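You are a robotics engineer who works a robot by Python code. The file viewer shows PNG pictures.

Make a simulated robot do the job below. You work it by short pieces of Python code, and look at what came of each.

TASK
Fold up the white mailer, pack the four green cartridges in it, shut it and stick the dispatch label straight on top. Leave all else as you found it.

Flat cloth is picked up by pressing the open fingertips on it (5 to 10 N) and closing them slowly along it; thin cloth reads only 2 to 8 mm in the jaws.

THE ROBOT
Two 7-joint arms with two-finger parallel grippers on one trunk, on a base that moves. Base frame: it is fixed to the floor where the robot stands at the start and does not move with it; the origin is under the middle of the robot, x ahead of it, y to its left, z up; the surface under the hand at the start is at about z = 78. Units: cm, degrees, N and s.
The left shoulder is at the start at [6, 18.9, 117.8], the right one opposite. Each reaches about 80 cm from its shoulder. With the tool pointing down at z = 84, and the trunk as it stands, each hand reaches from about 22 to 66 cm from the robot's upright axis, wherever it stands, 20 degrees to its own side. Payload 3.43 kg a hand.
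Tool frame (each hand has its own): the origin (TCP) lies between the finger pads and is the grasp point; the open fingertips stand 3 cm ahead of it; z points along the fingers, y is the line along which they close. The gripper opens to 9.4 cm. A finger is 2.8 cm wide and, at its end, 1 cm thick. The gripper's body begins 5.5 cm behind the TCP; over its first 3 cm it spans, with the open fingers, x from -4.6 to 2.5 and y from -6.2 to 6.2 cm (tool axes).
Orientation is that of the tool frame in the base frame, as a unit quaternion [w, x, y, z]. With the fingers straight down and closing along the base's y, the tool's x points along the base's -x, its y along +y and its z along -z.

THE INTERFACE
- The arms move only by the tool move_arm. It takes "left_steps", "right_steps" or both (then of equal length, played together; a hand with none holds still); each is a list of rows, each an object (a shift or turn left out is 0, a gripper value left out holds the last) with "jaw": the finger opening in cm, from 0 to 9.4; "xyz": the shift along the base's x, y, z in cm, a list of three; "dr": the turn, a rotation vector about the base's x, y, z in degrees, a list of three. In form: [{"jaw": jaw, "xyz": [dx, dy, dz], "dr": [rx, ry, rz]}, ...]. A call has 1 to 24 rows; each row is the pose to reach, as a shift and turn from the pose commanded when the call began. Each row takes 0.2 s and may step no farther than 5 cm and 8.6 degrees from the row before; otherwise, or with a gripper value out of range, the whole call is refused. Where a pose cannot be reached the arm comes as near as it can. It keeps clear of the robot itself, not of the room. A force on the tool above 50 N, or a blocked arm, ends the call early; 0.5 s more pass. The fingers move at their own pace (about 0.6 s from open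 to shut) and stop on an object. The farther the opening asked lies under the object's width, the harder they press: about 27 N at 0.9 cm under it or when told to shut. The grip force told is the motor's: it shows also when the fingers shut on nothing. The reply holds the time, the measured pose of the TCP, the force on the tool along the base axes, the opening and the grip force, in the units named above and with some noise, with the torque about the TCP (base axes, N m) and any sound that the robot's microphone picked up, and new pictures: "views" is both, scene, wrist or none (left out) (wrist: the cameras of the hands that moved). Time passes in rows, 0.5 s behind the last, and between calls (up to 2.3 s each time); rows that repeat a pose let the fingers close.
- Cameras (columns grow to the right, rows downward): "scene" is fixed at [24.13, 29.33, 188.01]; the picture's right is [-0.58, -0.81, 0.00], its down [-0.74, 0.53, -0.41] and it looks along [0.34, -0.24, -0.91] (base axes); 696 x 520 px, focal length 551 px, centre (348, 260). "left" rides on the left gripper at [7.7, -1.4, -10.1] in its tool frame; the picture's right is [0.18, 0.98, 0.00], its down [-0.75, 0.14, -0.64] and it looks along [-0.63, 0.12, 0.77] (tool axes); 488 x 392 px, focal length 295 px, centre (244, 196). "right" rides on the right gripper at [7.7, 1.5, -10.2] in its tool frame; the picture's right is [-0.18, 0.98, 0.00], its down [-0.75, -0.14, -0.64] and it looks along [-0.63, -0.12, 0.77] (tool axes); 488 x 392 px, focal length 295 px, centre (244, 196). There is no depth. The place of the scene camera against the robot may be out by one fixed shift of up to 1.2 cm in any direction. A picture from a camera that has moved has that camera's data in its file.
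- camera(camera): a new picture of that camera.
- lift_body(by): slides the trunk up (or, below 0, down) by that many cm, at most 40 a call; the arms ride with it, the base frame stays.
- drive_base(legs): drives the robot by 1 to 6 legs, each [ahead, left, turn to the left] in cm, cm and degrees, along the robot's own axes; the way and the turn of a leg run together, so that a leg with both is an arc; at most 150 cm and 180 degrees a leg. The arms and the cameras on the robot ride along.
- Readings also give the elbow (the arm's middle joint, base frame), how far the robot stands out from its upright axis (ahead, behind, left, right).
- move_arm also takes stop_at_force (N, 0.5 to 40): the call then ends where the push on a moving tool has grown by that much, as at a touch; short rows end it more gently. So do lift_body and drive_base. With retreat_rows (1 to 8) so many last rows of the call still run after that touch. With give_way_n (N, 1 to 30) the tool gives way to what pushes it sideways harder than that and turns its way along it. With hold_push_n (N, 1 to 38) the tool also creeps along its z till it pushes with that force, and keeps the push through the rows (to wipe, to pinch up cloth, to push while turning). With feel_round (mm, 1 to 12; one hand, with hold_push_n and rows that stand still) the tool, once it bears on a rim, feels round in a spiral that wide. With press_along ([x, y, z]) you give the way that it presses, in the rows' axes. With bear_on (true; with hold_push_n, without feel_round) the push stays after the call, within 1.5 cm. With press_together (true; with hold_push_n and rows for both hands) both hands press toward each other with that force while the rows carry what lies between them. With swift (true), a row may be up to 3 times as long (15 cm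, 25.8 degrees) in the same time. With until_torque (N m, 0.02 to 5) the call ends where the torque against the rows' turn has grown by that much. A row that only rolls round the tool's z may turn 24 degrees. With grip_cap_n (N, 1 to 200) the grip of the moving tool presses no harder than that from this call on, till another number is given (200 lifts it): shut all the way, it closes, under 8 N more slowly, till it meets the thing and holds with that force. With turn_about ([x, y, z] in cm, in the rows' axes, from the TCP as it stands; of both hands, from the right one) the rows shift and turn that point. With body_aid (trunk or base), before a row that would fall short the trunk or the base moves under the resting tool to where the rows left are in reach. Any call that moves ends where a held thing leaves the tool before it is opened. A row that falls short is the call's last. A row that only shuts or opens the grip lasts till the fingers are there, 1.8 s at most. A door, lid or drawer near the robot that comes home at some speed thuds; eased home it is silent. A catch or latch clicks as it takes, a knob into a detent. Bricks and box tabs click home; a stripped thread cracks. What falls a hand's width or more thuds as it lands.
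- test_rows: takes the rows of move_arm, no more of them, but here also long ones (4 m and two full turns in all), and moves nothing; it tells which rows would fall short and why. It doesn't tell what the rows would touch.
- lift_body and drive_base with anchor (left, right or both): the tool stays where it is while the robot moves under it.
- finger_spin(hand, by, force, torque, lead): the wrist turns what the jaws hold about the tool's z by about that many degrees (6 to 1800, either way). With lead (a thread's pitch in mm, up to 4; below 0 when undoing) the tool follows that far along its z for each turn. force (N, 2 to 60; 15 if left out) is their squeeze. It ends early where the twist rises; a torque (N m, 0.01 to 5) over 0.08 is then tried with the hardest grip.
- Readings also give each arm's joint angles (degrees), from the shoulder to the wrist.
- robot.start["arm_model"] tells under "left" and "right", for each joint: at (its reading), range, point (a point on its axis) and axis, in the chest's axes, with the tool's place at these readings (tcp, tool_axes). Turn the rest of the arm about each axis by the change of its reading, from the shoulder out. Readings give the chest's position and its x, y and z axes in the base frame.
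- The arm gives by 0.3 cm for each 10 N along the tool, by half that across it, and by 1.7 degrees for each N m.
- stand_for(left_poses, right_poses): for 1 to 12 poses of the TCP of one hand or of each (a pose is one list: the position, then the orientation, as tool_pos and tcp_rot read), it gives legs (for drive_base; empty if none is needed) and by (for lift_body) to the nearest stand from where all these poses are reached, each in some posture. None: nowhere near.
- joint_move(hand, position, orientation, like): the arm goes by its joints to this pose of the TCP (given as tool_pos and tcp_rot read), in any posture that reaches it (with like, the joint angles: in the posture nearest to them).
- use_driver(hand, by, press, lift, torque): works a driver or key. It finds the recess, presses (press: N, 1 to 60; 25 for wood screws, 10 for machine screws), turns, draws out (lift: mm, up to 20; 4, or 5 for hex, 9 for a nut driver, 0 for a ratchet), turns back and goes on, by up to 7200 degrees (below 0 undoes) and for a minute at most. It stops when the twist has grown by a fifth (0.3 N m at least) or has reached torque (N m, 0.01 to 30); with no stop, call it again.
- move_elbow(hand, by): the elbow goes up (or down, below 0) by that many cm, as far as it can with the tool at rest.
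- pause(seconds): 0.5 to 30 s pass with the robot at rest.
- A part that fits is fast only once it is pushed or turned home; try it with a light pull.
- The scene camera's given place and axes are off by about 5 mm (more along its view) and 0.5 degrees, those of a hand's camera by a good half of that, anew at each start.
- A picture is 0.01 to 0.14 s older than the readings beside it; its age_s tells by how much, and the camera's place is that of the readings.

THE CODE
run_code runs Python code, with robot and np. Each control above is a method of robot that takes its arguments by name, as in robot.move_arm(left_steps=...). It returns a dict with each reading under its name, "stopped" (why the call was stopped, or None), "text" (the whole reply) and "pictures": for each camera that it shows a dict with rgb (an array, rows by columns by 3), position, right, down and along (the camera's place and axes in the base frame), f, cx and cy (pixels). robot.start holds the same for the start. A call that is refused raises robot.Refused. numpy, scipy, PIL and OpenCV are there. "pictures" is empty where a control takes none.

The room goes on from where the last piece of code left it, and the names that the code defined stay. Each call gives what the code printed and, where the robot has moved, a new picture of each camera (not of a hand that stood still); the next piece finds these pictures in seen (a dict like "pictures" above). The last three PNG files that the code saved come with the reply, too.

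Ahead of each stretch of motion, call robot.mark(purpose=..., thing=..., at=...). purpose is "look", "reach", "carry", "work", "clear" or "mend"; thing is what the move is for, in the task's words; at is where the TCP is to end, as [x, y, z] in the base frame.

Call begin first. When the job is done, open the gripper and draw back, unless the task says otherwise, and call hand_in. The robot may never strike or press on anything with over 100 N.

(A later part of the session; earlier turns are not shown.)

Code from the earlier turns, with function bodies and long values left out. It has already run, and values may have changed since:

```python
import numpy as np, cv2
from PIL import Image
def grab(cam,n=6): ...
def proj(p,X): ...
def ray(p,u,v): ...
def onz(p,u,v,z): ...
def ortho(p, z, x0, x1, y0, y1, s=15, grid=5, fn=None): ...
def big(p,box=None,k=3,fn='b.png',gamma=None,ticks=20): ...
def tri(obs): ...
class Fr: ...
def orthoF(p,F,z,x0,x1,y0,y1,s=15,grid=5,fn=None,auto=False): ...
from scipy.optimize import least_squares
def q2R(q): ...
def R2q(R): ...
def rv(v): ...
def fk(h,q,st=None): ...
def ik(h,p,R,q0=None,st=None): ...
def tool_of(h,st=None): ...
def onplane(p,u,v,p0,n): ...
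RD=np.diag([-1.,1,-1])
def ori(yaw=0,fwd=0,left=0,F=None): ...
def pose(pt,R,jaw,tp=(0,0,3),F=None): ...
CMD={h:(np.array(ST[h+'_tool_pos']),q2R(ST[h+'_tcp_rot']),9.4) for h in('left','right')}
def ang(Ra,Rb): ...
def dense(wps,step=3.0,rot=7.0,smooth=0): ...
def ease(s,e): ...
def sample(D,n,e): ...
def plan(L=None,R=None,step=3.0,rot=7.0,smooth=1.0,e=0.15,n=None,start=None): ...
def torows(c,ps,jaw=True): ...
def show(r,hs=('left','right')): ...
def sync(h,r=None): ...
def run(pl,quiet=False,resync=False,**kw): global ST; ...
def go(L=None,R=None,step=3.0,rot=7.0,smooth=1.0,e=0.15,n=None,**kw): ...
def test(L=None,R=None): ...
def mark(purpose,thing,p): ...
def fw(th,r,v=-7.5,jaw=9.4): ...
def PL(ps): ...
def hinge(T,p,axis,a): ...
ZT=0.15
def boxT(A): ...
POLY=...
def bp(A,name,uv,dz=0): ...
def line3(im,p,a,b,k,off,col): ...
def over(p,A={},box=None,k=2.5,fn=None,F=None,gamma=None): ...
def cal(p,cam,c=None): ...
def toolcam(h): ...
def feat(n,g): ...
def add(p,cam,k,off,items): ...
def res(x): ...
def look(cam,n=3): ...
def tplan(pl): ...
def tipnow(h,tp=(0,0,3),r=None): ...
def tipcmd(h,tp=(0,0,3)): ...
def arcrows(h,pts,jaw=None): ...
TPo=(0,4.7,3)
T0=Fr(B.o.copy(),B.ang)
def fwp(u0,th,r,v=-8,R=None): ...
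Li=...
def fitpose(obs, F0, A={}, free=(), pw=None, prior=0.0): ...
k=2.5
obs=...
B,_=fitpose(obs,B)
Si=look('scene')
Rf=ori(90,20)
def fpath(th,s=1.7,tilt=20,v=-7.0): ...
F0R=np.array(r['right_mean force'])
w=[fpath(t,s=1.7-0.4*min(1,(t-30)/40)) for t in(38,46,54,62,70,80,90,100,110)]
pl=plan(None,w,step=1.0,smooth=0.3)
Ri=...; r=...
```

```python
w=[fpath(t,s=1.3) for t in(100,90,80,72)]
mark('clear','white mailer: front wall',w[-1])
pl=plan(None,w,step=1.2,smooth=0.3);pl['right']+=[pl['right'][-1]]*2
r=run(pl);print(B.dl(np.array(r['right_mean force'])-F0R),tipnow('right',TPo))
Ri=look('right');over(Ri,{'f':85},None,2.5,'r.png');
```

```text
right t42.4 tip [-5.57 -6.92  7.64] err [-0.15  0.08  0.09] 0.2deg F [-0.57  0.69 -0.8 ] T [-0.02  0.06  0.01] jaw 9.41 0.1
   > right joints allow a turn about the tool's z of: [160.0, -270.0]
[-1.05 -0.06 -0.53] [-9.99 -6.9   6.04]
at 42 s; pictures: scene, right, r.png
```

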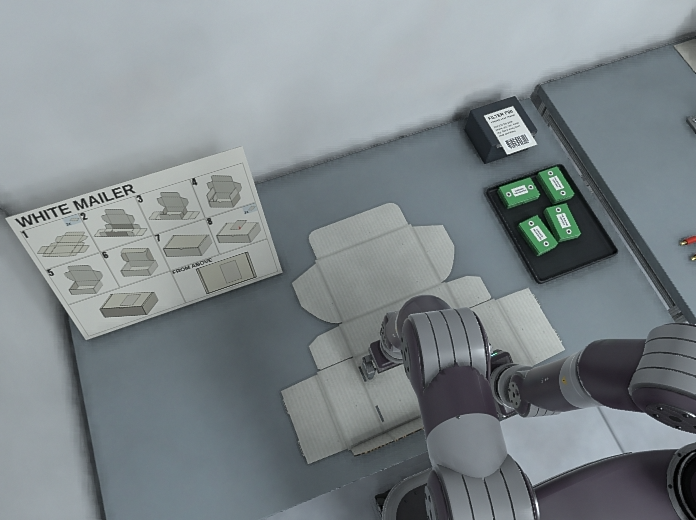

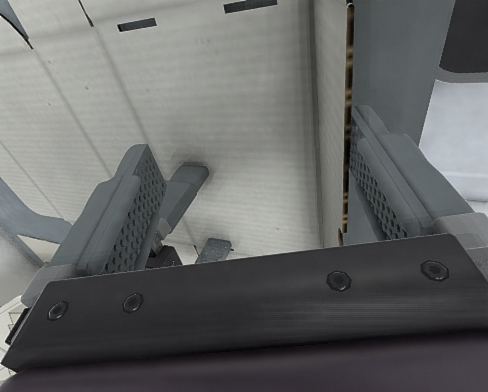

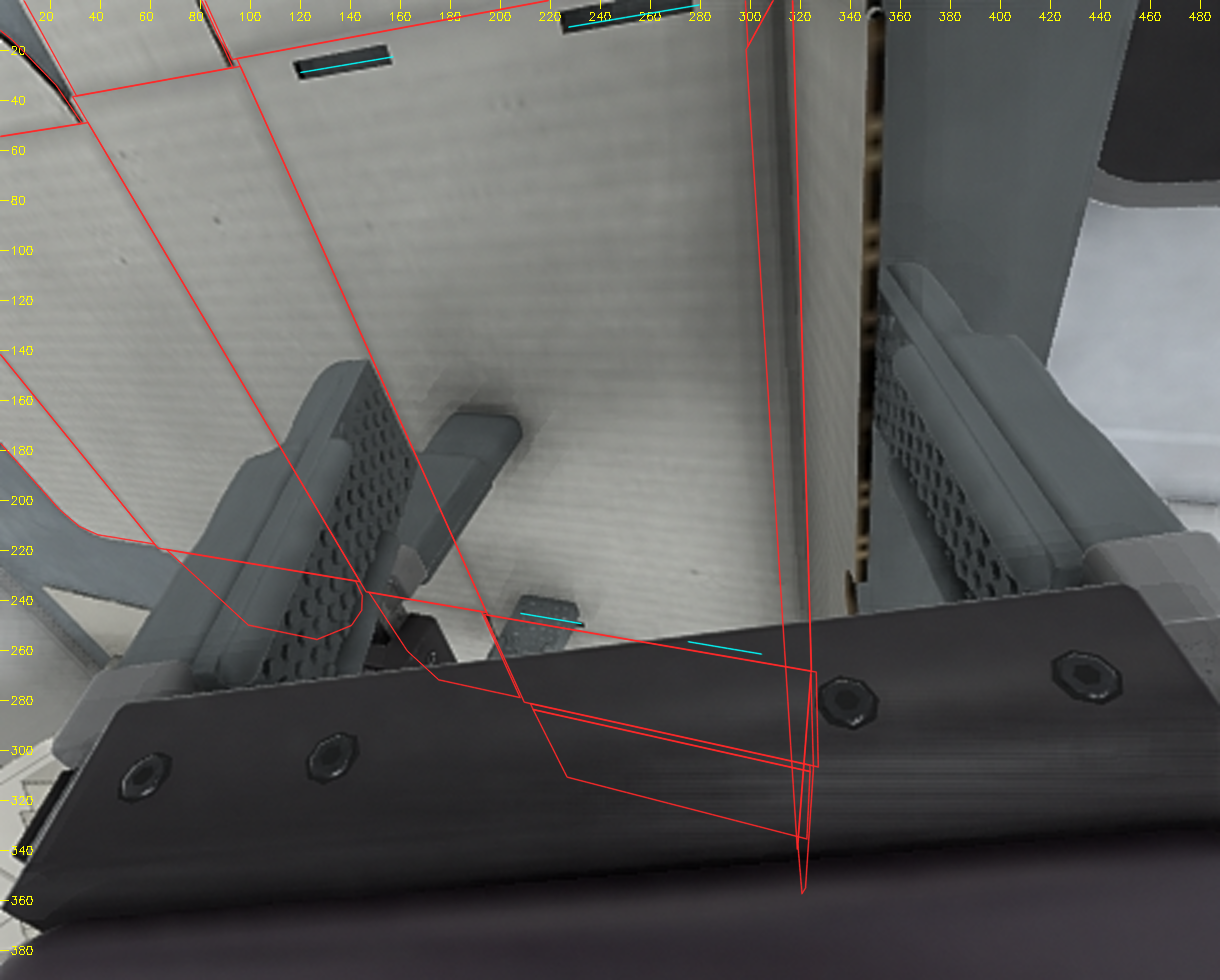

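```python
def fpath2(th,r=6.2,v=-7.0,tilt=20):
    t=np.radians(th); off=0.15
    return pose([-7.9-r*np.cos(t)-off*np.sin(t),v,0.15+r*np.sin(t)-off*np.cos(t)],ori(90,tilt),9.4,TPo)
w=[fpath2(t) for t in(85,100,115,128,140,150)]
mark('work','white mailer: crease the front wall',w[-1])
pl=plan(None,w,step=1.3,smooth=0.3);pl['right']+=[pl['right'][-1]]*4
if tplan(pl):
    r=run(pl);print(B.dl(np.array(r['right_mean force'])-F0R),tipnow('right',TPo))
    Ra=look('right');over(Ra,{'f':149},None,2.5,'ra.png');
    w=[fpath2(t) for t in(140,125,110,95,80)]
    mark('clear','white mailer: front wall',w[-1])
    pl=plan(None,w,step=1.5,smooth=0.3);pl['right']+=[pl['right'][-1]]*3
    r=run(pl);print(B.dl(np.array(r['right_mean force'])-F0R),tipnow('right',TPo))
    Ri=look('right');over(Ri,{'f':85},None,2.5,'r.png');
```

```text
12 every row is in reach
right t44.9 tip [ 1.46 -7.03  5.33] err [-0.31 -0.02  0.35] 0.9deg F [-4.78  0.22 10.2 ] T [0.03 0.56 0.02] jaw 9.41 0.0
   > right joints allow a turn about the tool's z of: [180.0, -140.0]
[-5.28 -0.04 12.13] [-2.98 -7.01  3.79]
right t47.0 tip [-4.9  -6.92  7.88] err [-0.18  0.08  0.04] 0.2deg F [ 0.45 -1.95  0.3 ] T [-0.01 -0.    0.  ] jaw 9.41 0.0
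   > right joints allow a turn about the tool's z of: [170.0, -270.0]
[-0.92 -0.02 -0.11] [-9.32 -6.92  6.28]
at 47 s; pictures: scene, right, ra.png, r.png
```

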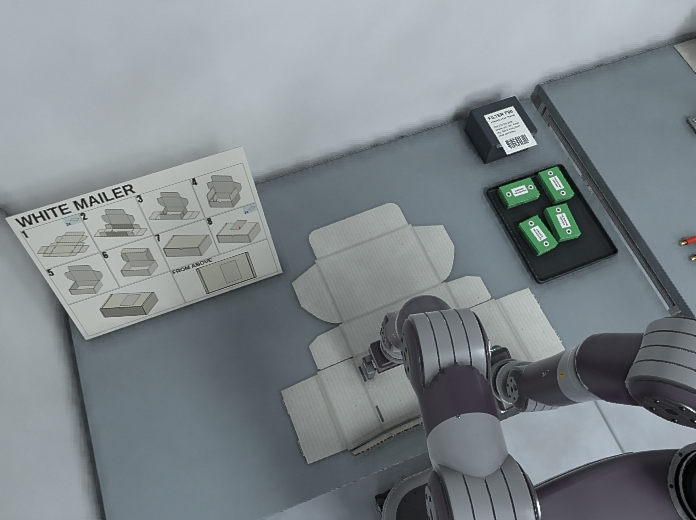

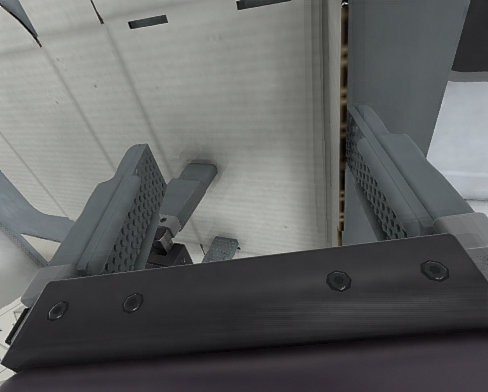

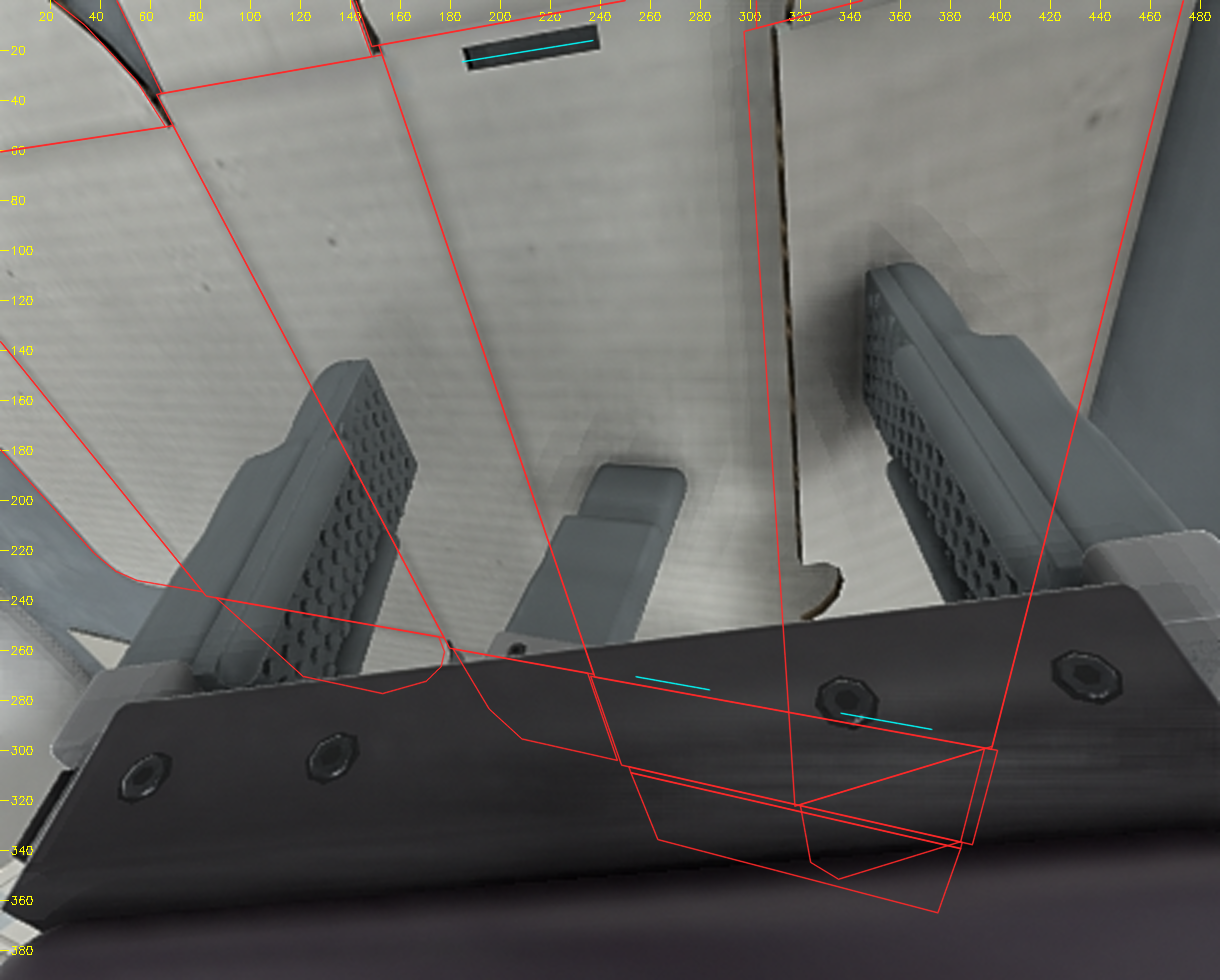

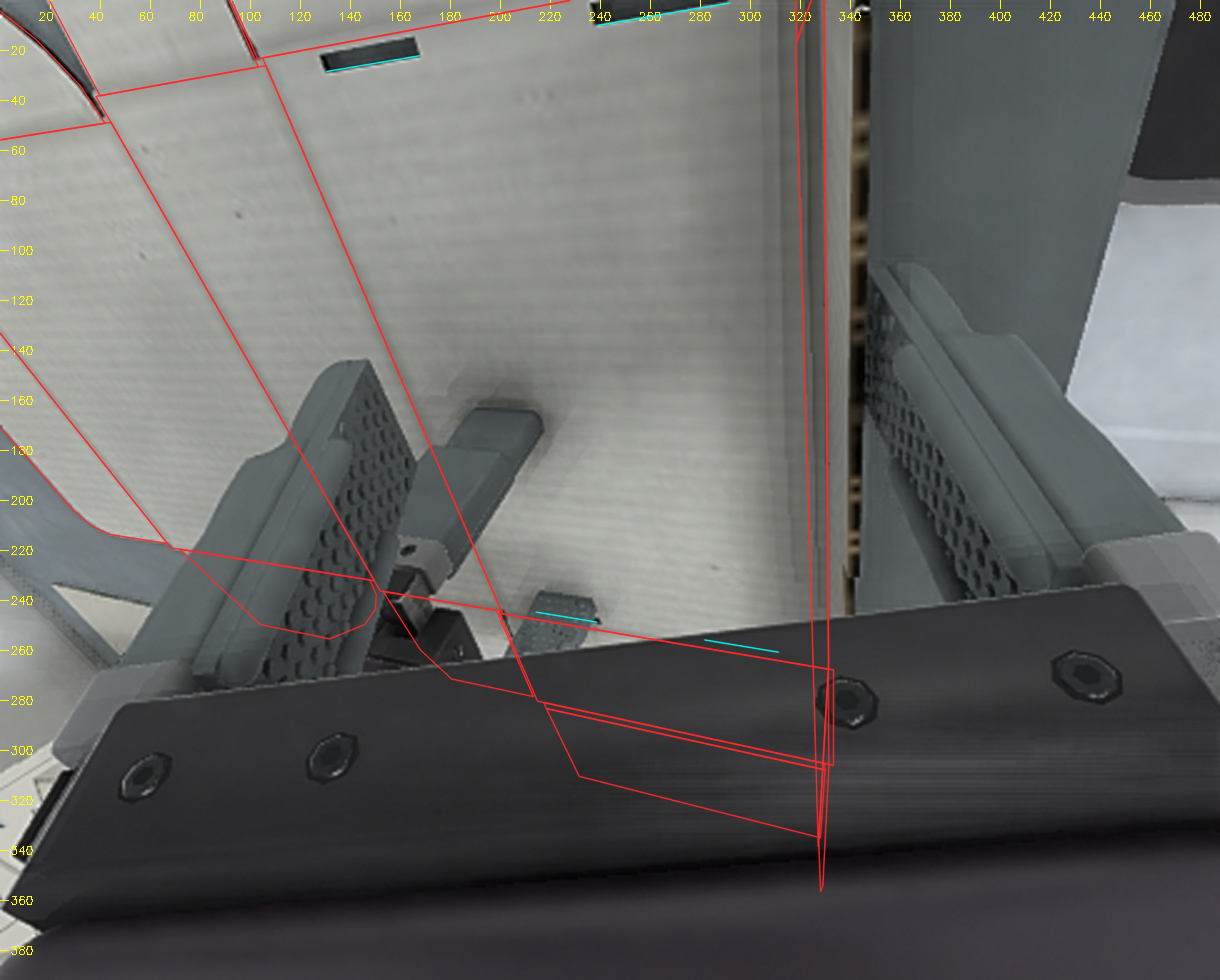

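```python
for s in(3,3,10,3):
    r=robot.pause(seconds=s);ST=r;print(r['time_s'],B.dl(r['right_mean force']),B.dl(r['right_ft_torque']),B.dl(r['left_mean force']),tipnow('right',TPo))
```

```text
50.0 [-0.34 -0.07 -0.02] [-0.01 -0.01 -0.03] [ 7.37  0.45 22.93] [-9.32 -6.92  6.27]
53.0 [-0.5  -0.1  -0.23] [ 0.    0.03 -0.05] [ 6.56 -1.09 21.79] [-9.33 -6.93  6.27]
63.0 [-0.61  0.08 -0.19] [-0.    0.06  0.03] [ 6.23 -1.   21.24] [-9.33 -6.93  6.27]
66.0 [-0.7   0.17 -0.08] [0.   0.03 0.  ] [ 6.16 -0.99 21.28] [-9.33 -6.93  6.27]
at 66 s; pictures: scene
```

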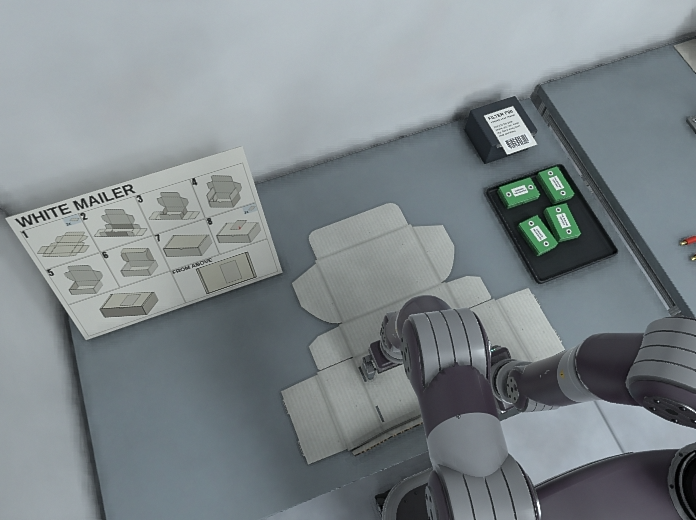

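```python
w=[fpath2(t) for t in(90,102,115,128,138)]
mark('work','white mailer: crease the front wall',w[-1])
r=go(R=w,step=1.5,smooth=0.3)
def mom(r):
    F=-B.dl(r['right_mean force']);p=tipnow('right',TPo,r)-[-7.9,0,0.15]
    return round(F[0]*p[2]-F[2]*p[0],1),round(np.degrees(np.arctan2(p[2],-p[0])),1),F
for s in(2,3,5,10,10):
    r=robot.pause(seconds=s);ST=r;print(r['time_s'],mom(r))
Ra=look('right');over(Ra,{'f':135},None,2,'ra.png');
w=[fpath2(t) for t in(125,110,95,80,70)]
mark('clear','white mailer: front wall',w[-1])
r=go(R=w,step=1.6,smooth=0.3)
ims=[]
for s in(0.5,3,6,10,20):
    r=robot.pause(seconds=s);ST=r;print(r['time_s'],mom(r))
    Ri=look('right',2);ims.append(big(Ri,(270,0,400,260),2.5,None))
Image.fromarray(np.hstack(ims)).save('seq.png')
over(Ri,{'f':80},None,2,'r.png');
```

```text
right t67.4 tip [ 0.74 -7.    6.19] err [-0.27 -0.    0.17] 0.3deg F [-1.6  -0.17  1.6 ] T [0.   0.17 0.06] jaw 9.41 0.1
   > right joints allow a turn about the tool's z of: [190.0, -260.0]
69.4 (np.float64(14.7), np.float64(133.3), array([ 1.12,  0.67, -2.31]))
72.4 (np.float64(14.4), np.float64(133.3), array([ 1.25,  0.61, -2.09]))
77.4 (np.float64(15.4), np.float64(133.2), array([ 1.41,  0.65, -2.16]))
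87.4 (np.float64(15.5), np.float64(133.2), array([ 1.6 ,  0.64, -2.  ]))
97.4 (np.float64(16.0), np.float64(133.2), array([ 1.76,  0.52, -1.95]))
right t99.0 tip [-5.94 -6.83  7.48] err [-0.19  0.18 -0.05] 0.4deg F [ 0.12 -0.07 -0.7 ] T [ 0.01 -0.01  0.  ] jaw 9.41 0.0
   > right joints allow a turn about the tool's z of: [160.0, -270.0]
99.5 (np.float64(2.9), np.float64(66.7), array([ 0.5 , -0.4 ,  0.02]))
102.5 (np.float64(-0.0), np.float64(66.7), array([-0.04,  0.21,  0.08]))
108.5 (np.float64(-0.8), np.float64(66.7), array([-0.15, -0.06,  0.04]))
118.5 (np.float64(-0.0), np.float64(66.7), array([ 0.03, -0.05, -0.09]))
138.5 (np.float64(0.2), np.float64(66.7), array([ 0.04,  0.02, -0.  ]))
at 139 s; pictures: scene, right, ra.png, seq.png, r.png
```

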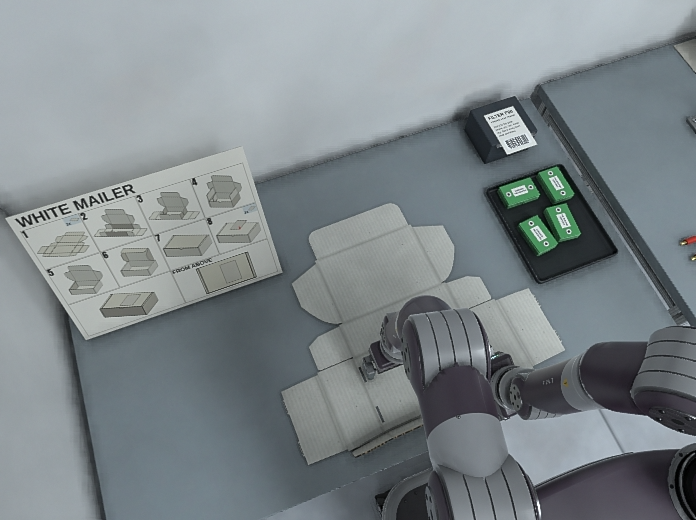

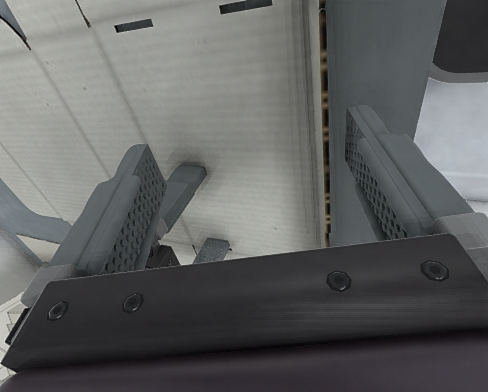

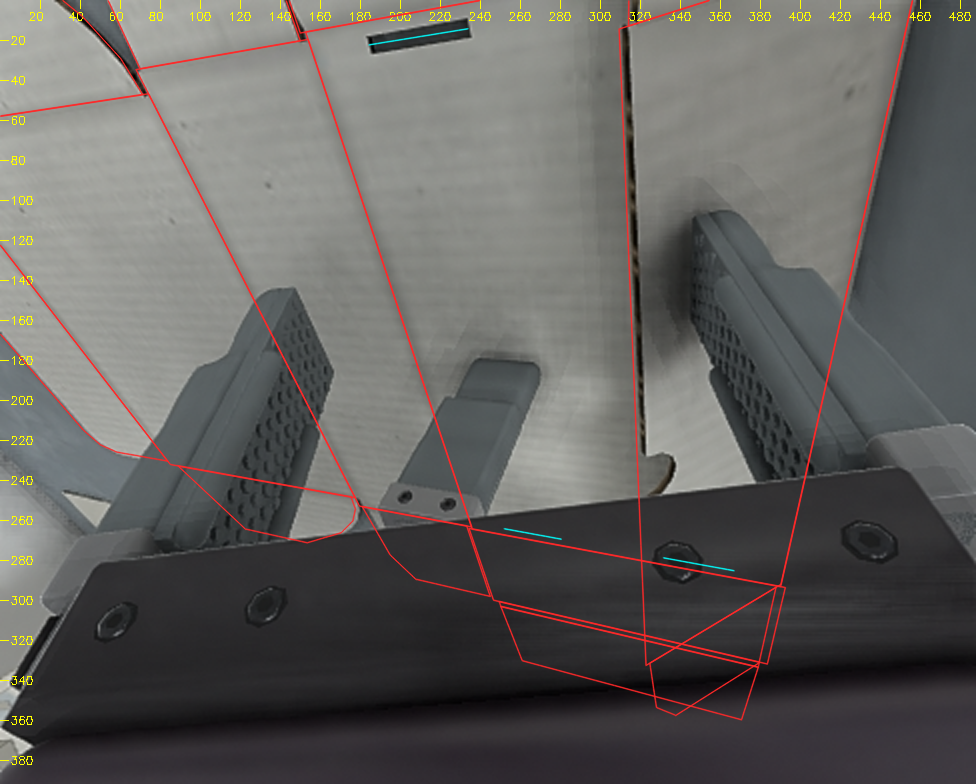

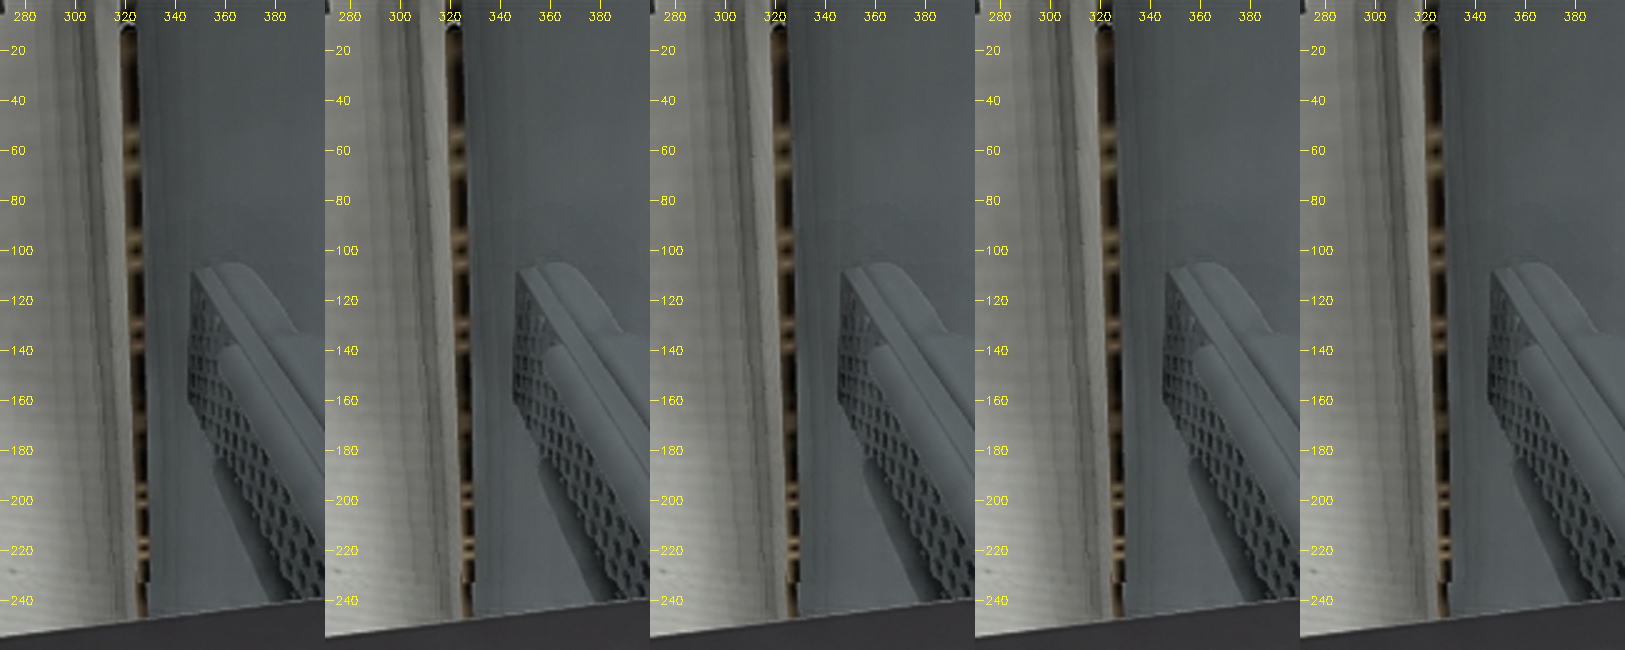

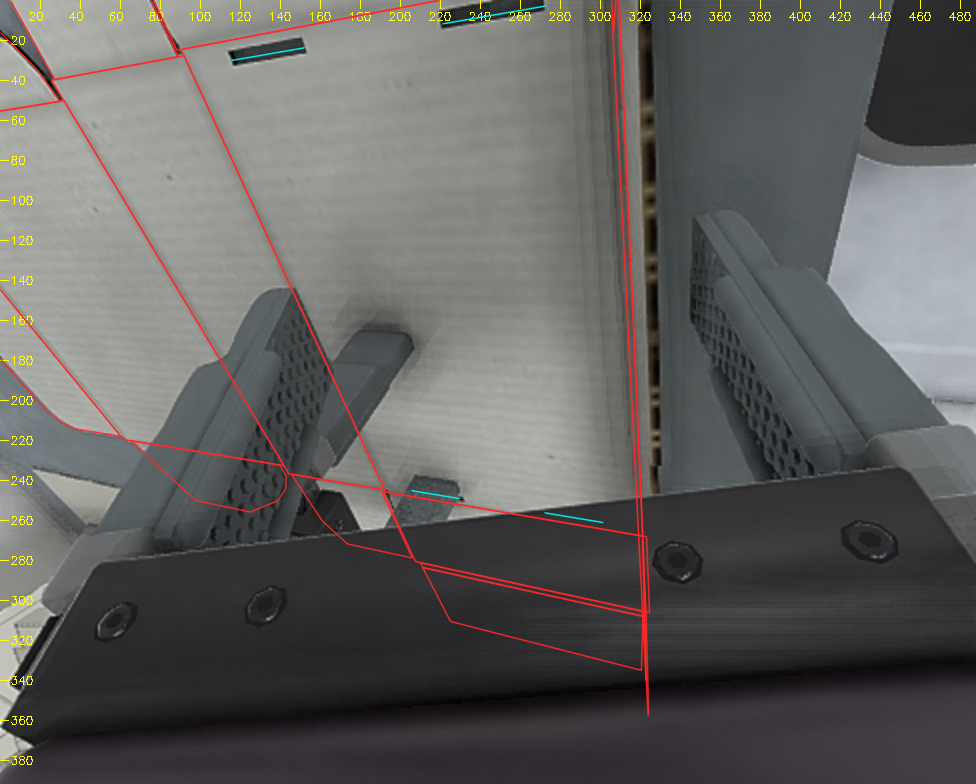

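```python
sync('right')
def wallframe(which,th):
    t=np.radians(th); d=-1 if which=='f' else 1
    o=np.array([7.9*d,0,ZT]); h=np.array([d*np.cos(t),0,np.sin(t)]); n=np.array([-d*np.sin(t),0,np.cos(t)])
    return o,h,n
def earpt(which,s,th,phi,r,hh,off=0.2):
    o,h,n=wallframe(which,th);f=np.radians(phi);vo=np.array([0,s,0.])
    e=n*np.sin(f)+vo*np.cos(f);no=-n*np.cos(f)+vo*np.sin(f)
    return o+vo*12.2+h*hh+e*r+no*off,no
def probe(pt,no,R,jaw,corners):
    # put the finger corner that leads against the face on pt
    c=min(corners,key=lambda c:B.dl(R@np.array(c))@no)
    return pose(pt,R,jaw,c)
CO=[(a,b,3) for a in(-1.4,1.4) for b in(4.75,5.6)]
Re=ori(90,14)
def ef(phi,th=80,r=5.3,hh=3.2):
    pt,no=earpt('f',-1,th,phi,r,hh);return probe(pt,no,Re,9.4,CO)
w0=[pose([-10.6,-12,4.6],ori(90,17),9.4,TPo),pose([-9.6,-18.6,3.3],Re,9.4,TPo)]
w=[ef(p,th) for p,th in((8,82),(25,85),(45,85),(65,83),(85,81),(105,79),(125,77),(140,75),(155,73))]
for p in w: print(B.l(p[0]+p[1]@np.array(TPo)))
pl=plan(None,w0,step=2.5,smooth=0.5)
if tplan(pl):
    mark('reach','white mailer: front right ear',w0[-1]);run(pl)
    pl=plan(None,w,step=1.6,smooth=0.3);pl['right']+=[pl['right'][-1]]*3
    if tplan(pl):
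        mark('work','white mailer: fold in the front right ear',w[-1]);r=run(pl);print(B.dl(r['right_mean force']))
        Ri=look('right');over(Ri,{'f':73,'efR':155},None,2.5,'r.png');
```

```text
[ -7.76 -18.88   3.41]
[ -6.08 -18.49   3.53]
[ -4.54 -17.49   3.66]
[ -3.56 -16.02   3.91]
[ -3.15 -14.26   4.15]
[ -2.56 -12.42   4.5 ]
[ -3.4  -10.72   4.49]
[-4.42 -9.67  4.38]
[-5.65 -8.88  4.14]
6 every row is in reach
right t140.5 tip [ -4.98 -18.66   4.41] err [ 0.05 -0.06 -0.03] 0.3deg F [ 0.62 -0.47 -0.3 ] T [-0.03  0.03  0.02] jaw 9.41 0.1
   > right joints allow a turn about the tool's z of: [200.0, -250.0]
15 every row is in reach
right t143.5 tip [-1.04 -9.05  5.51] err [ 0.04 -0.17  0.24] 0.3deg F [-0.31  0.44  0.3 ] T [0.01 0.02 0.  ] jaw 9.4 0.1
   > right joints allow a turn about the tool's z of: [210.0, -260.0]
[ 0.21 -0.31  0.28]
at 144 s; pictures: scene, right, r.png
```

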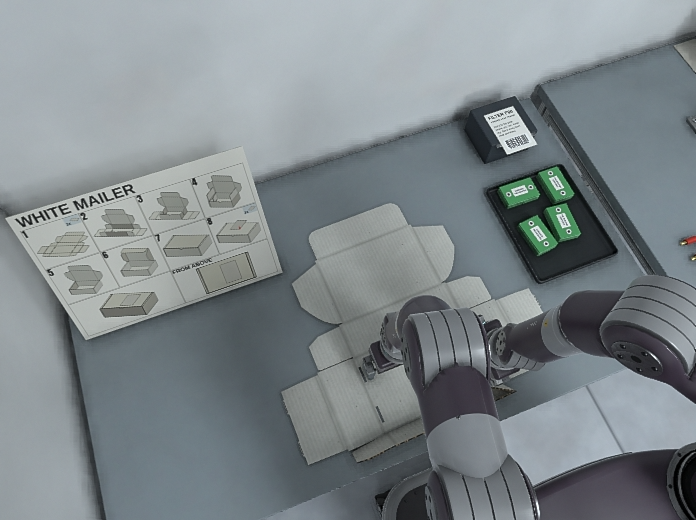

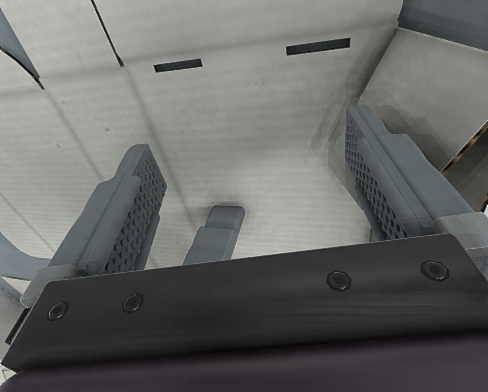

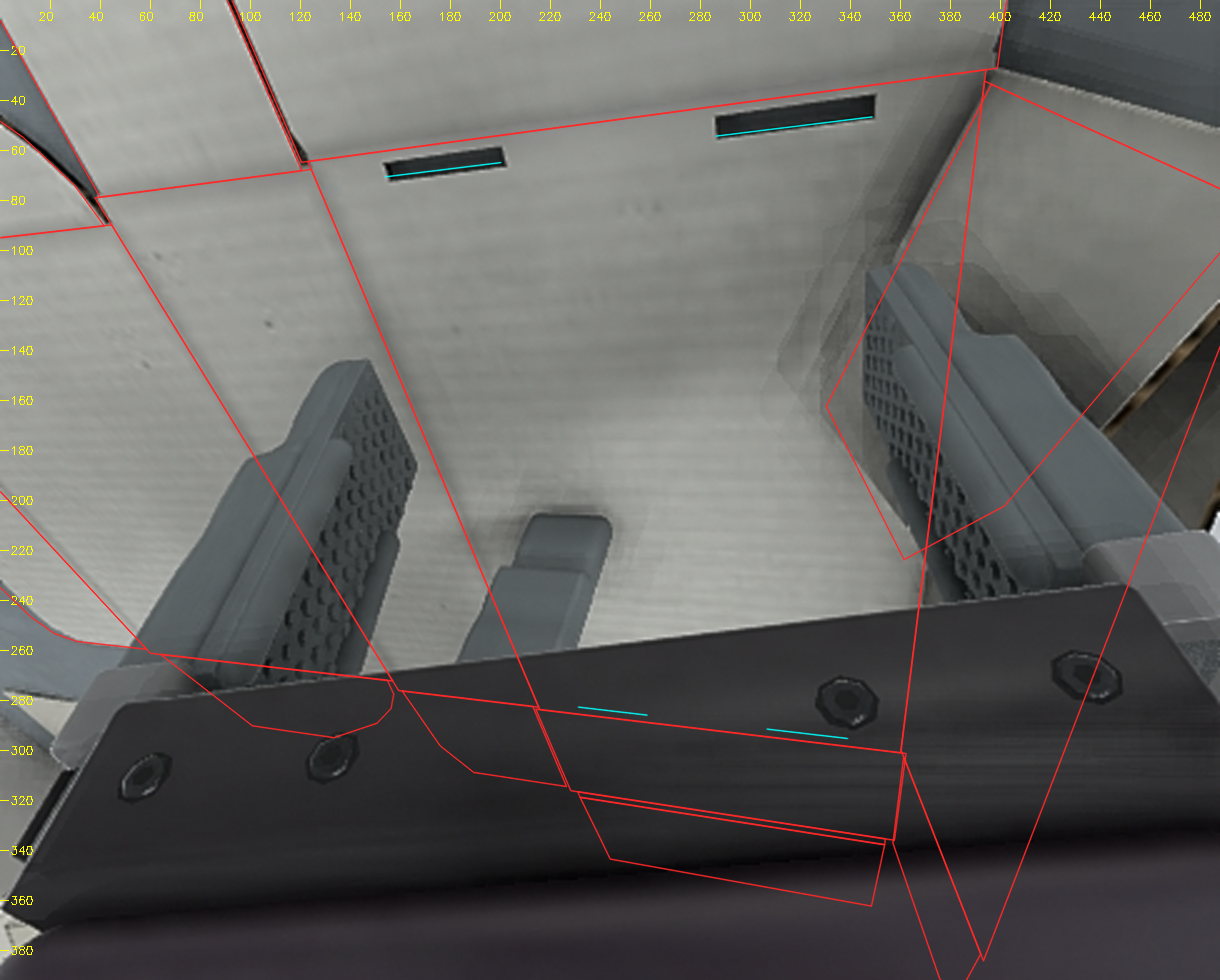

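```python
def fitE(obs,A,free,F0=None,movable=False,prior=1.0):
    F0=F0 or B
    def f(x):
        F=Fr(F0.w([x[0],x[1],0]),F0.ang+x[2]) if movable else F0
        AA={**A,**dict(zip(free,x[3:]))};o=[]
        for p,n,uv,px in obs:
            q=proj(p,F.w(bp(AA,n,uv)));px=np.array(px,float)
            if q.ndim==1: o+=list(q-px)
            else:
                X=F.w(bp(AA,n,uv))-p['position'];nn=np.cross(X[0],X[1]);nn/=np.linalg.norm(nn)
                o.append(p['f']*(ray(p,*px)@nn))
        return np.r_[o,x[0]*prior,x[1]*prior,x[2]*prior*.3]
    s=least_squares(f,[0,0,0]+[A.get(k,0) for k in free])
    F=Fr(F0.w([s.x[0],s.x[1],0]),F0.ang+s.x[2]) if movable else F0
    print('shift',s.x[:3],{k:round(float(v),1) for k,v in zip(free,s.x[3:])},'res',s.fun[:-3].round(1))
    return F,{**A,**dict(zip(free,map(float,s.x[3:])))}
def E(n,i,j=None):
    P=POLY[n];return (P[i],P[(i+1)%len(P) if j is None else j])
k=2.5
fitE([(Ri,'efR',E('efR',3),(1110/k,435/k)),(Ri,'efR',E('efR',3),(1215/k,312/k)),(Ri,'efR',E('efR',4),(1215/k,129/k)),(Ri,'efR',E('efR',0),(897/k,248/k)),(Ri,'f',E('f',1),(1213/k,505/k))],{'f':65,'efR':145},['f','efR']);
```

```text
shift [0. 0. 0.] {'f': 65.1, 'efR': 147.9} res [ 0.7 -1.9  4.6 -0.2  1.3]
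at 144 s; pictures: none, as the robot has not moved
```

```python
w=[ef(140,72),ef(120,75,hh=3.8),ef(100,77,hh=5),ef(82,77,hh=6.8),pose([-5.5,-14.5,10.2],Re,9.4,TPo),pose([-9.5,-9.5,10.4],Re,8.0,TPo),pose([-9.7,-6.5,9.6],ori(90,13),5.0)]
pl=plan(None,w,step=2.2,smooth=0.5)
if tplan(pl):
    mark('clear','white mailer: front right ear',w[-1]);r=run(pl)
    Ri=look('right');over(Ri,{'f':73,'efR':80},None,2.5,'r.png');
    Si=look('scene');over(Si,{'f':73,'efR':80},(330,300,600,500),4,'s.png');
```

```text
13 every row is in reach
right t146.5 tip [-9.67 -6.55  9.73] err [ 0.01 -0.04  0.13] 0.4deg F [ 0.09 -0.39 -0.5 ] T [ 0.02 -0.01  0.03] jaw 5.02 0.1
   > right joints allow a turn about the tool's z of: [190.0, -270.0]
at 147 s; pictures: scene, right, r.png, s.png
```

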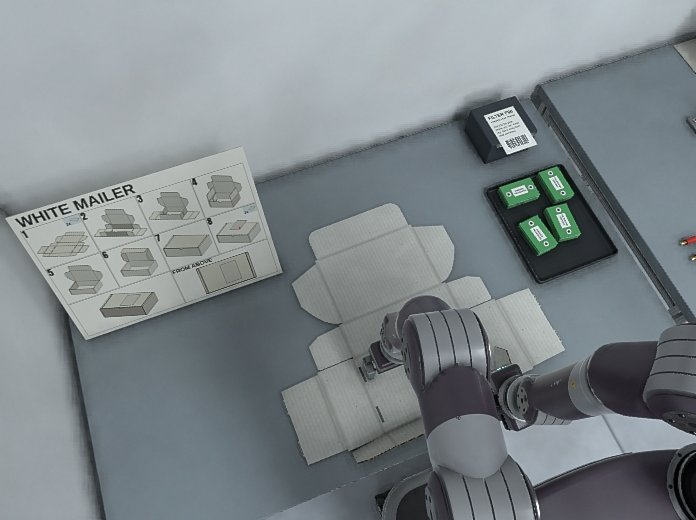

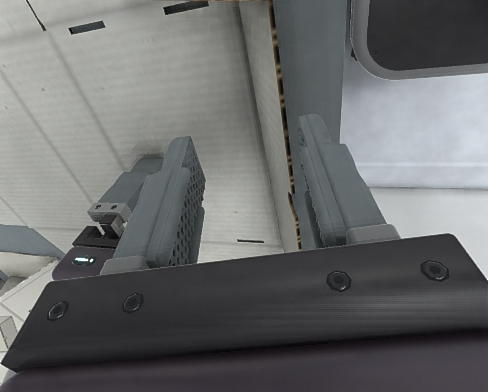

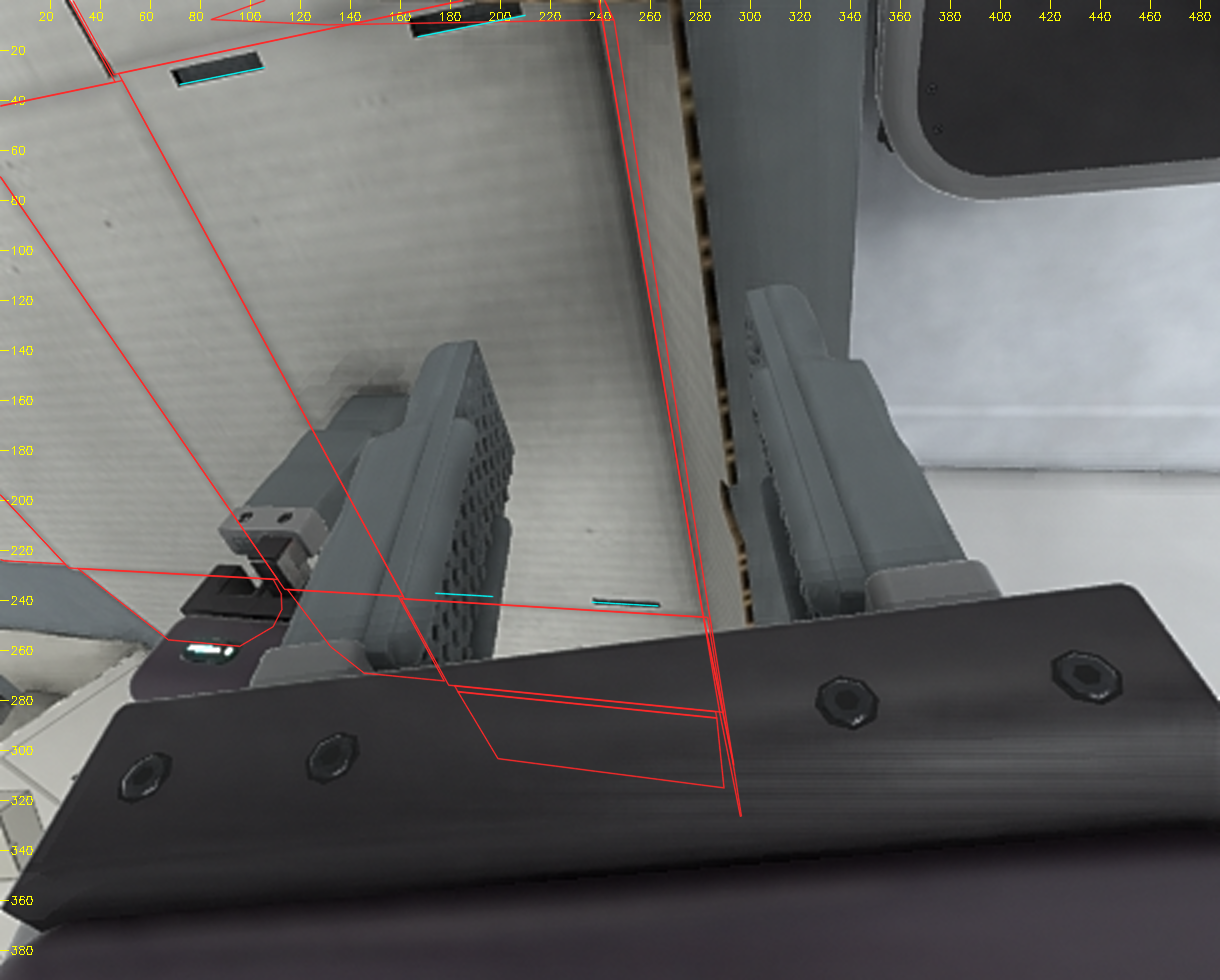

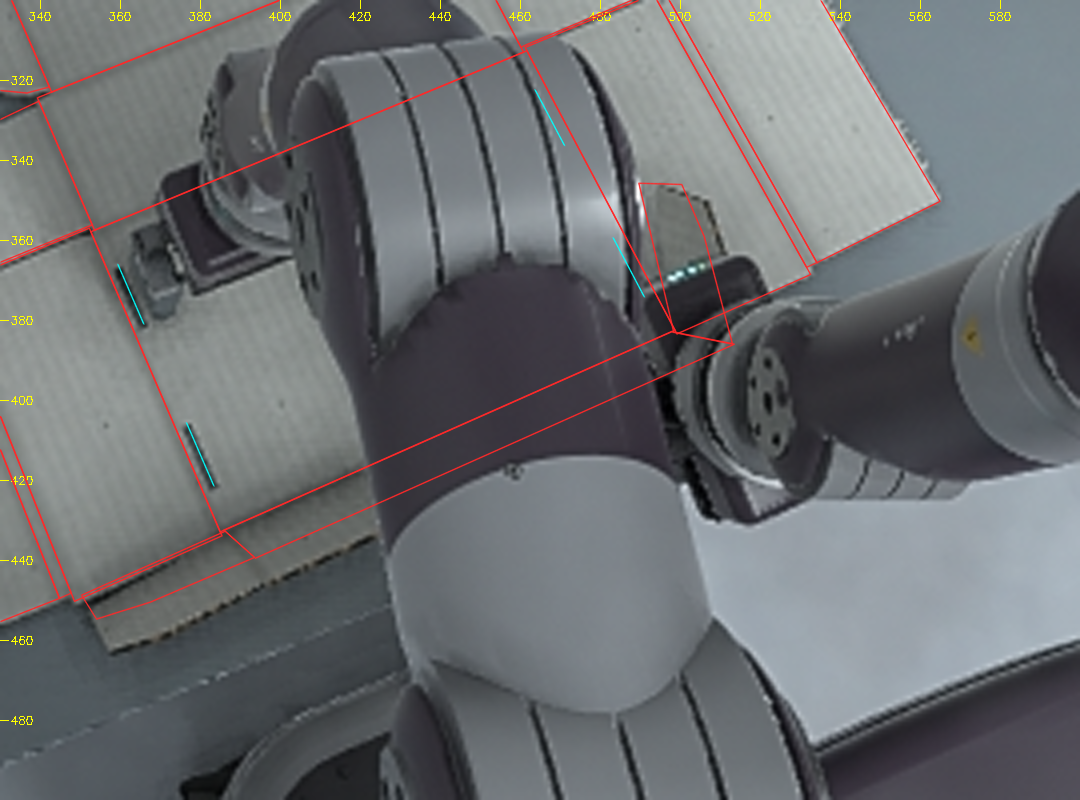

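```python
def sp(x,y,k,off): return (x/k+off[0],y/k+off[1])
o=(330,300)
_,A=fitE([(Ri,'f',E('f',1),(680/2.5,50/2.5)),(Ri,'f',E('f',1),(716/2.5,400/2.5)),(Si,'f',E('f',1),sp(300,566,4,o)),(Si,'efR',POLY['efR'][3],sp(708,203,4,o)),(Si,'efR',POLY['efR'][2],sp(673,190,4,o)),(Si,'efR',E('efR',3),sp(725,250,4,o))],{'f':65,'efR':80},['f','efR']);
over(Si,A,(460,320,540,400),10,'s.png',gamma='auto');
```

```text
shift [0. 0. 0.] {'f': 66.2, 'efR': 81.8} res [-3.5 -1.4 -1.3  1.2 13.   4.2  2.5 -3. ]
at 147 s; pictures: s.png
```

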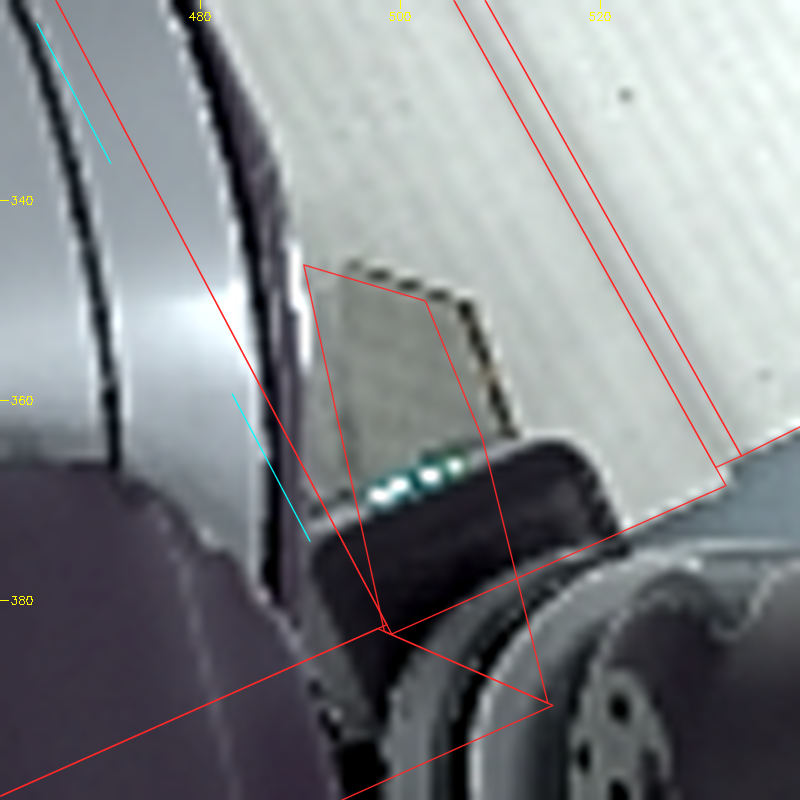

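```python
def lidR(th,psi,p,F=None): return (F or B).R@rv([0,-th,0])@rv([0,0,psi])@rv([-(90-p),0,0])@RD
def lidP(th,psi,p,r,v,jaw,off=-0.2,tp=None):
    o,h,n=wallframe('b',th)
    return pose(o+h*r+n*off+[0,v,0],lidR(th,psi,p),jaw,(0,jaw/2,3) if tp is None else tp)
seq=[pose([3,8,6],ori(0,0,-10),9.4),pose([9,16,9],ori(0,0,-45),9.4),lidP(0,35,12,9.5,19.5,9.4,1.7),lidP(0,35,10,15.5,11,9.4,1.3),lidP(20,28,5,15.5,11,9.4),lidP(45,10,0,15.5,10.6,9.4),lidP(70,-8,0,15.5,10.2,9.4),lidP(90,-15,0,15.5,10.2,0.2),lidP(110,-15,0,15.5,10.2,0.2)]
for dz in(0,-10,-16):
    st=dict(ST);st['chest position']=list(np.array(ST['chest position'])+[0,0,dz]);print(dz)
    P,Q,J,T=dense([CMD['left']]+seq,3,7);q=ST['left_joint angles']
    for p in seq:
        q,e=ik('left',p[0],p[1],q,st);print(q.round(0),round(e,2),B.l(fk('left',q,st)[2][5]).round(0))
print(robot.stand_for(left_poses=PL(seq[2:]),right_poses=PL([pose([-8.6,-4,2],ori(90,20),0),pose([-5.8,-5,0.3],ori(90,-3),9.4)]))['text'])
```

```text
0
[ -4.  32.  45.  84.  29.  21. -22.] 0.0 [ 3. 12. 29.]
[ 23.  73. -12.  95.  52.  55. -64.] 1.36 [ 8. 32. 26.]
[ 23.  55.  84.   2.  92.  55. -50.] 9.83 [ 4. 30. 16.]
[ 13.  72.  64.   2. 100.  55. -47.] 6.87 [10. 25. 14.]
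[ 11.  59.  77.   2. 106.  55. -67.] 14.87 [ 9. 22. 16.]
[  8.  39.  95.   2.  94.  55. -90.] 22.86 [ 7. 20. 22.]
[  17.   66.  -12.  115.   75.   55. -150.] 17.38 [ 3. 26. 27.]
[  19.   65.  -12.  115.   74.   55. -170.] 13.15 [ 3. 26. 27.]
[  18.   25.   58.   77.   70.   55. -172.] 14.46 [ 0. 25. 28.]
-10
[ -4.  22.  30.  99.  21.  29. -13.] 0.0 [ 3. 12. 29.]
[ 22.  56. -12. 106.  51.  55. -59.] 3.39 [ 7. 30. 26.]
[ 23.  28.  95.  12.  91.  55. -44.] 9.76 [ 4. 30. 15.]
[ 14.  45.  84.   2.  97.  55. -41.] 6.42 [ 9. 24. 13.]
[ 11.  34.  95.   2. 105.  55. -60.] 13.87 [ 8. 22. 15.]
[  8.  15.  95.  22.  95.  55. -85.] 22.71 [ 7. 20. 21.]
[  15.   50.  -12.  122.   76.   55. -141.] 18.71 [ 3. 24. 26.]
[  16.   49.  -12.  123.   74.   55. -161.] 14.62 [ 2. 25. 26.]
[  18.   45.  -12.  127.   70.   55. -172.] 14.46 [ 0. 25. 28.]
-16
[ -4.  17.  24. 102.  16.  38.  -8.] 0.0 [ 3. 12. 29.]
[ 21.  47. -12. 111.  50.  55. -55.] 5.19 [ 5. 29. 25.]
[ 23.  14.  95.  24.  90.  55. -41.] 9.75 [ 4. 30. 15.]
[ 14.  32.  91.   2.  95.  55. -35.] 6.16 [ 9. 24. 12.]
[ 11.  27.  95.   2. 103.  55. -54.] 13.34 [ 9. 22. 14.]
[  7.   2.  95.  29.  95.  55. -81.] 22.48 [ 6. 19. 21.]
[  13.   41.  -12.  124.   77.   55. -134.] 19.65 [ 2. 22. 26.]
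[  14.   40.  -12.  125.   74.   55. -154.] 15.72 [ 2. 23. 26.]
[  16.   35.  -12.  133.   74.   55. -172.] 14.71 [-2. 24. 27.]
legs: [[7.5, 0.0, 0.0]]
by: -20.0
at 147 s; pictures: scene
```

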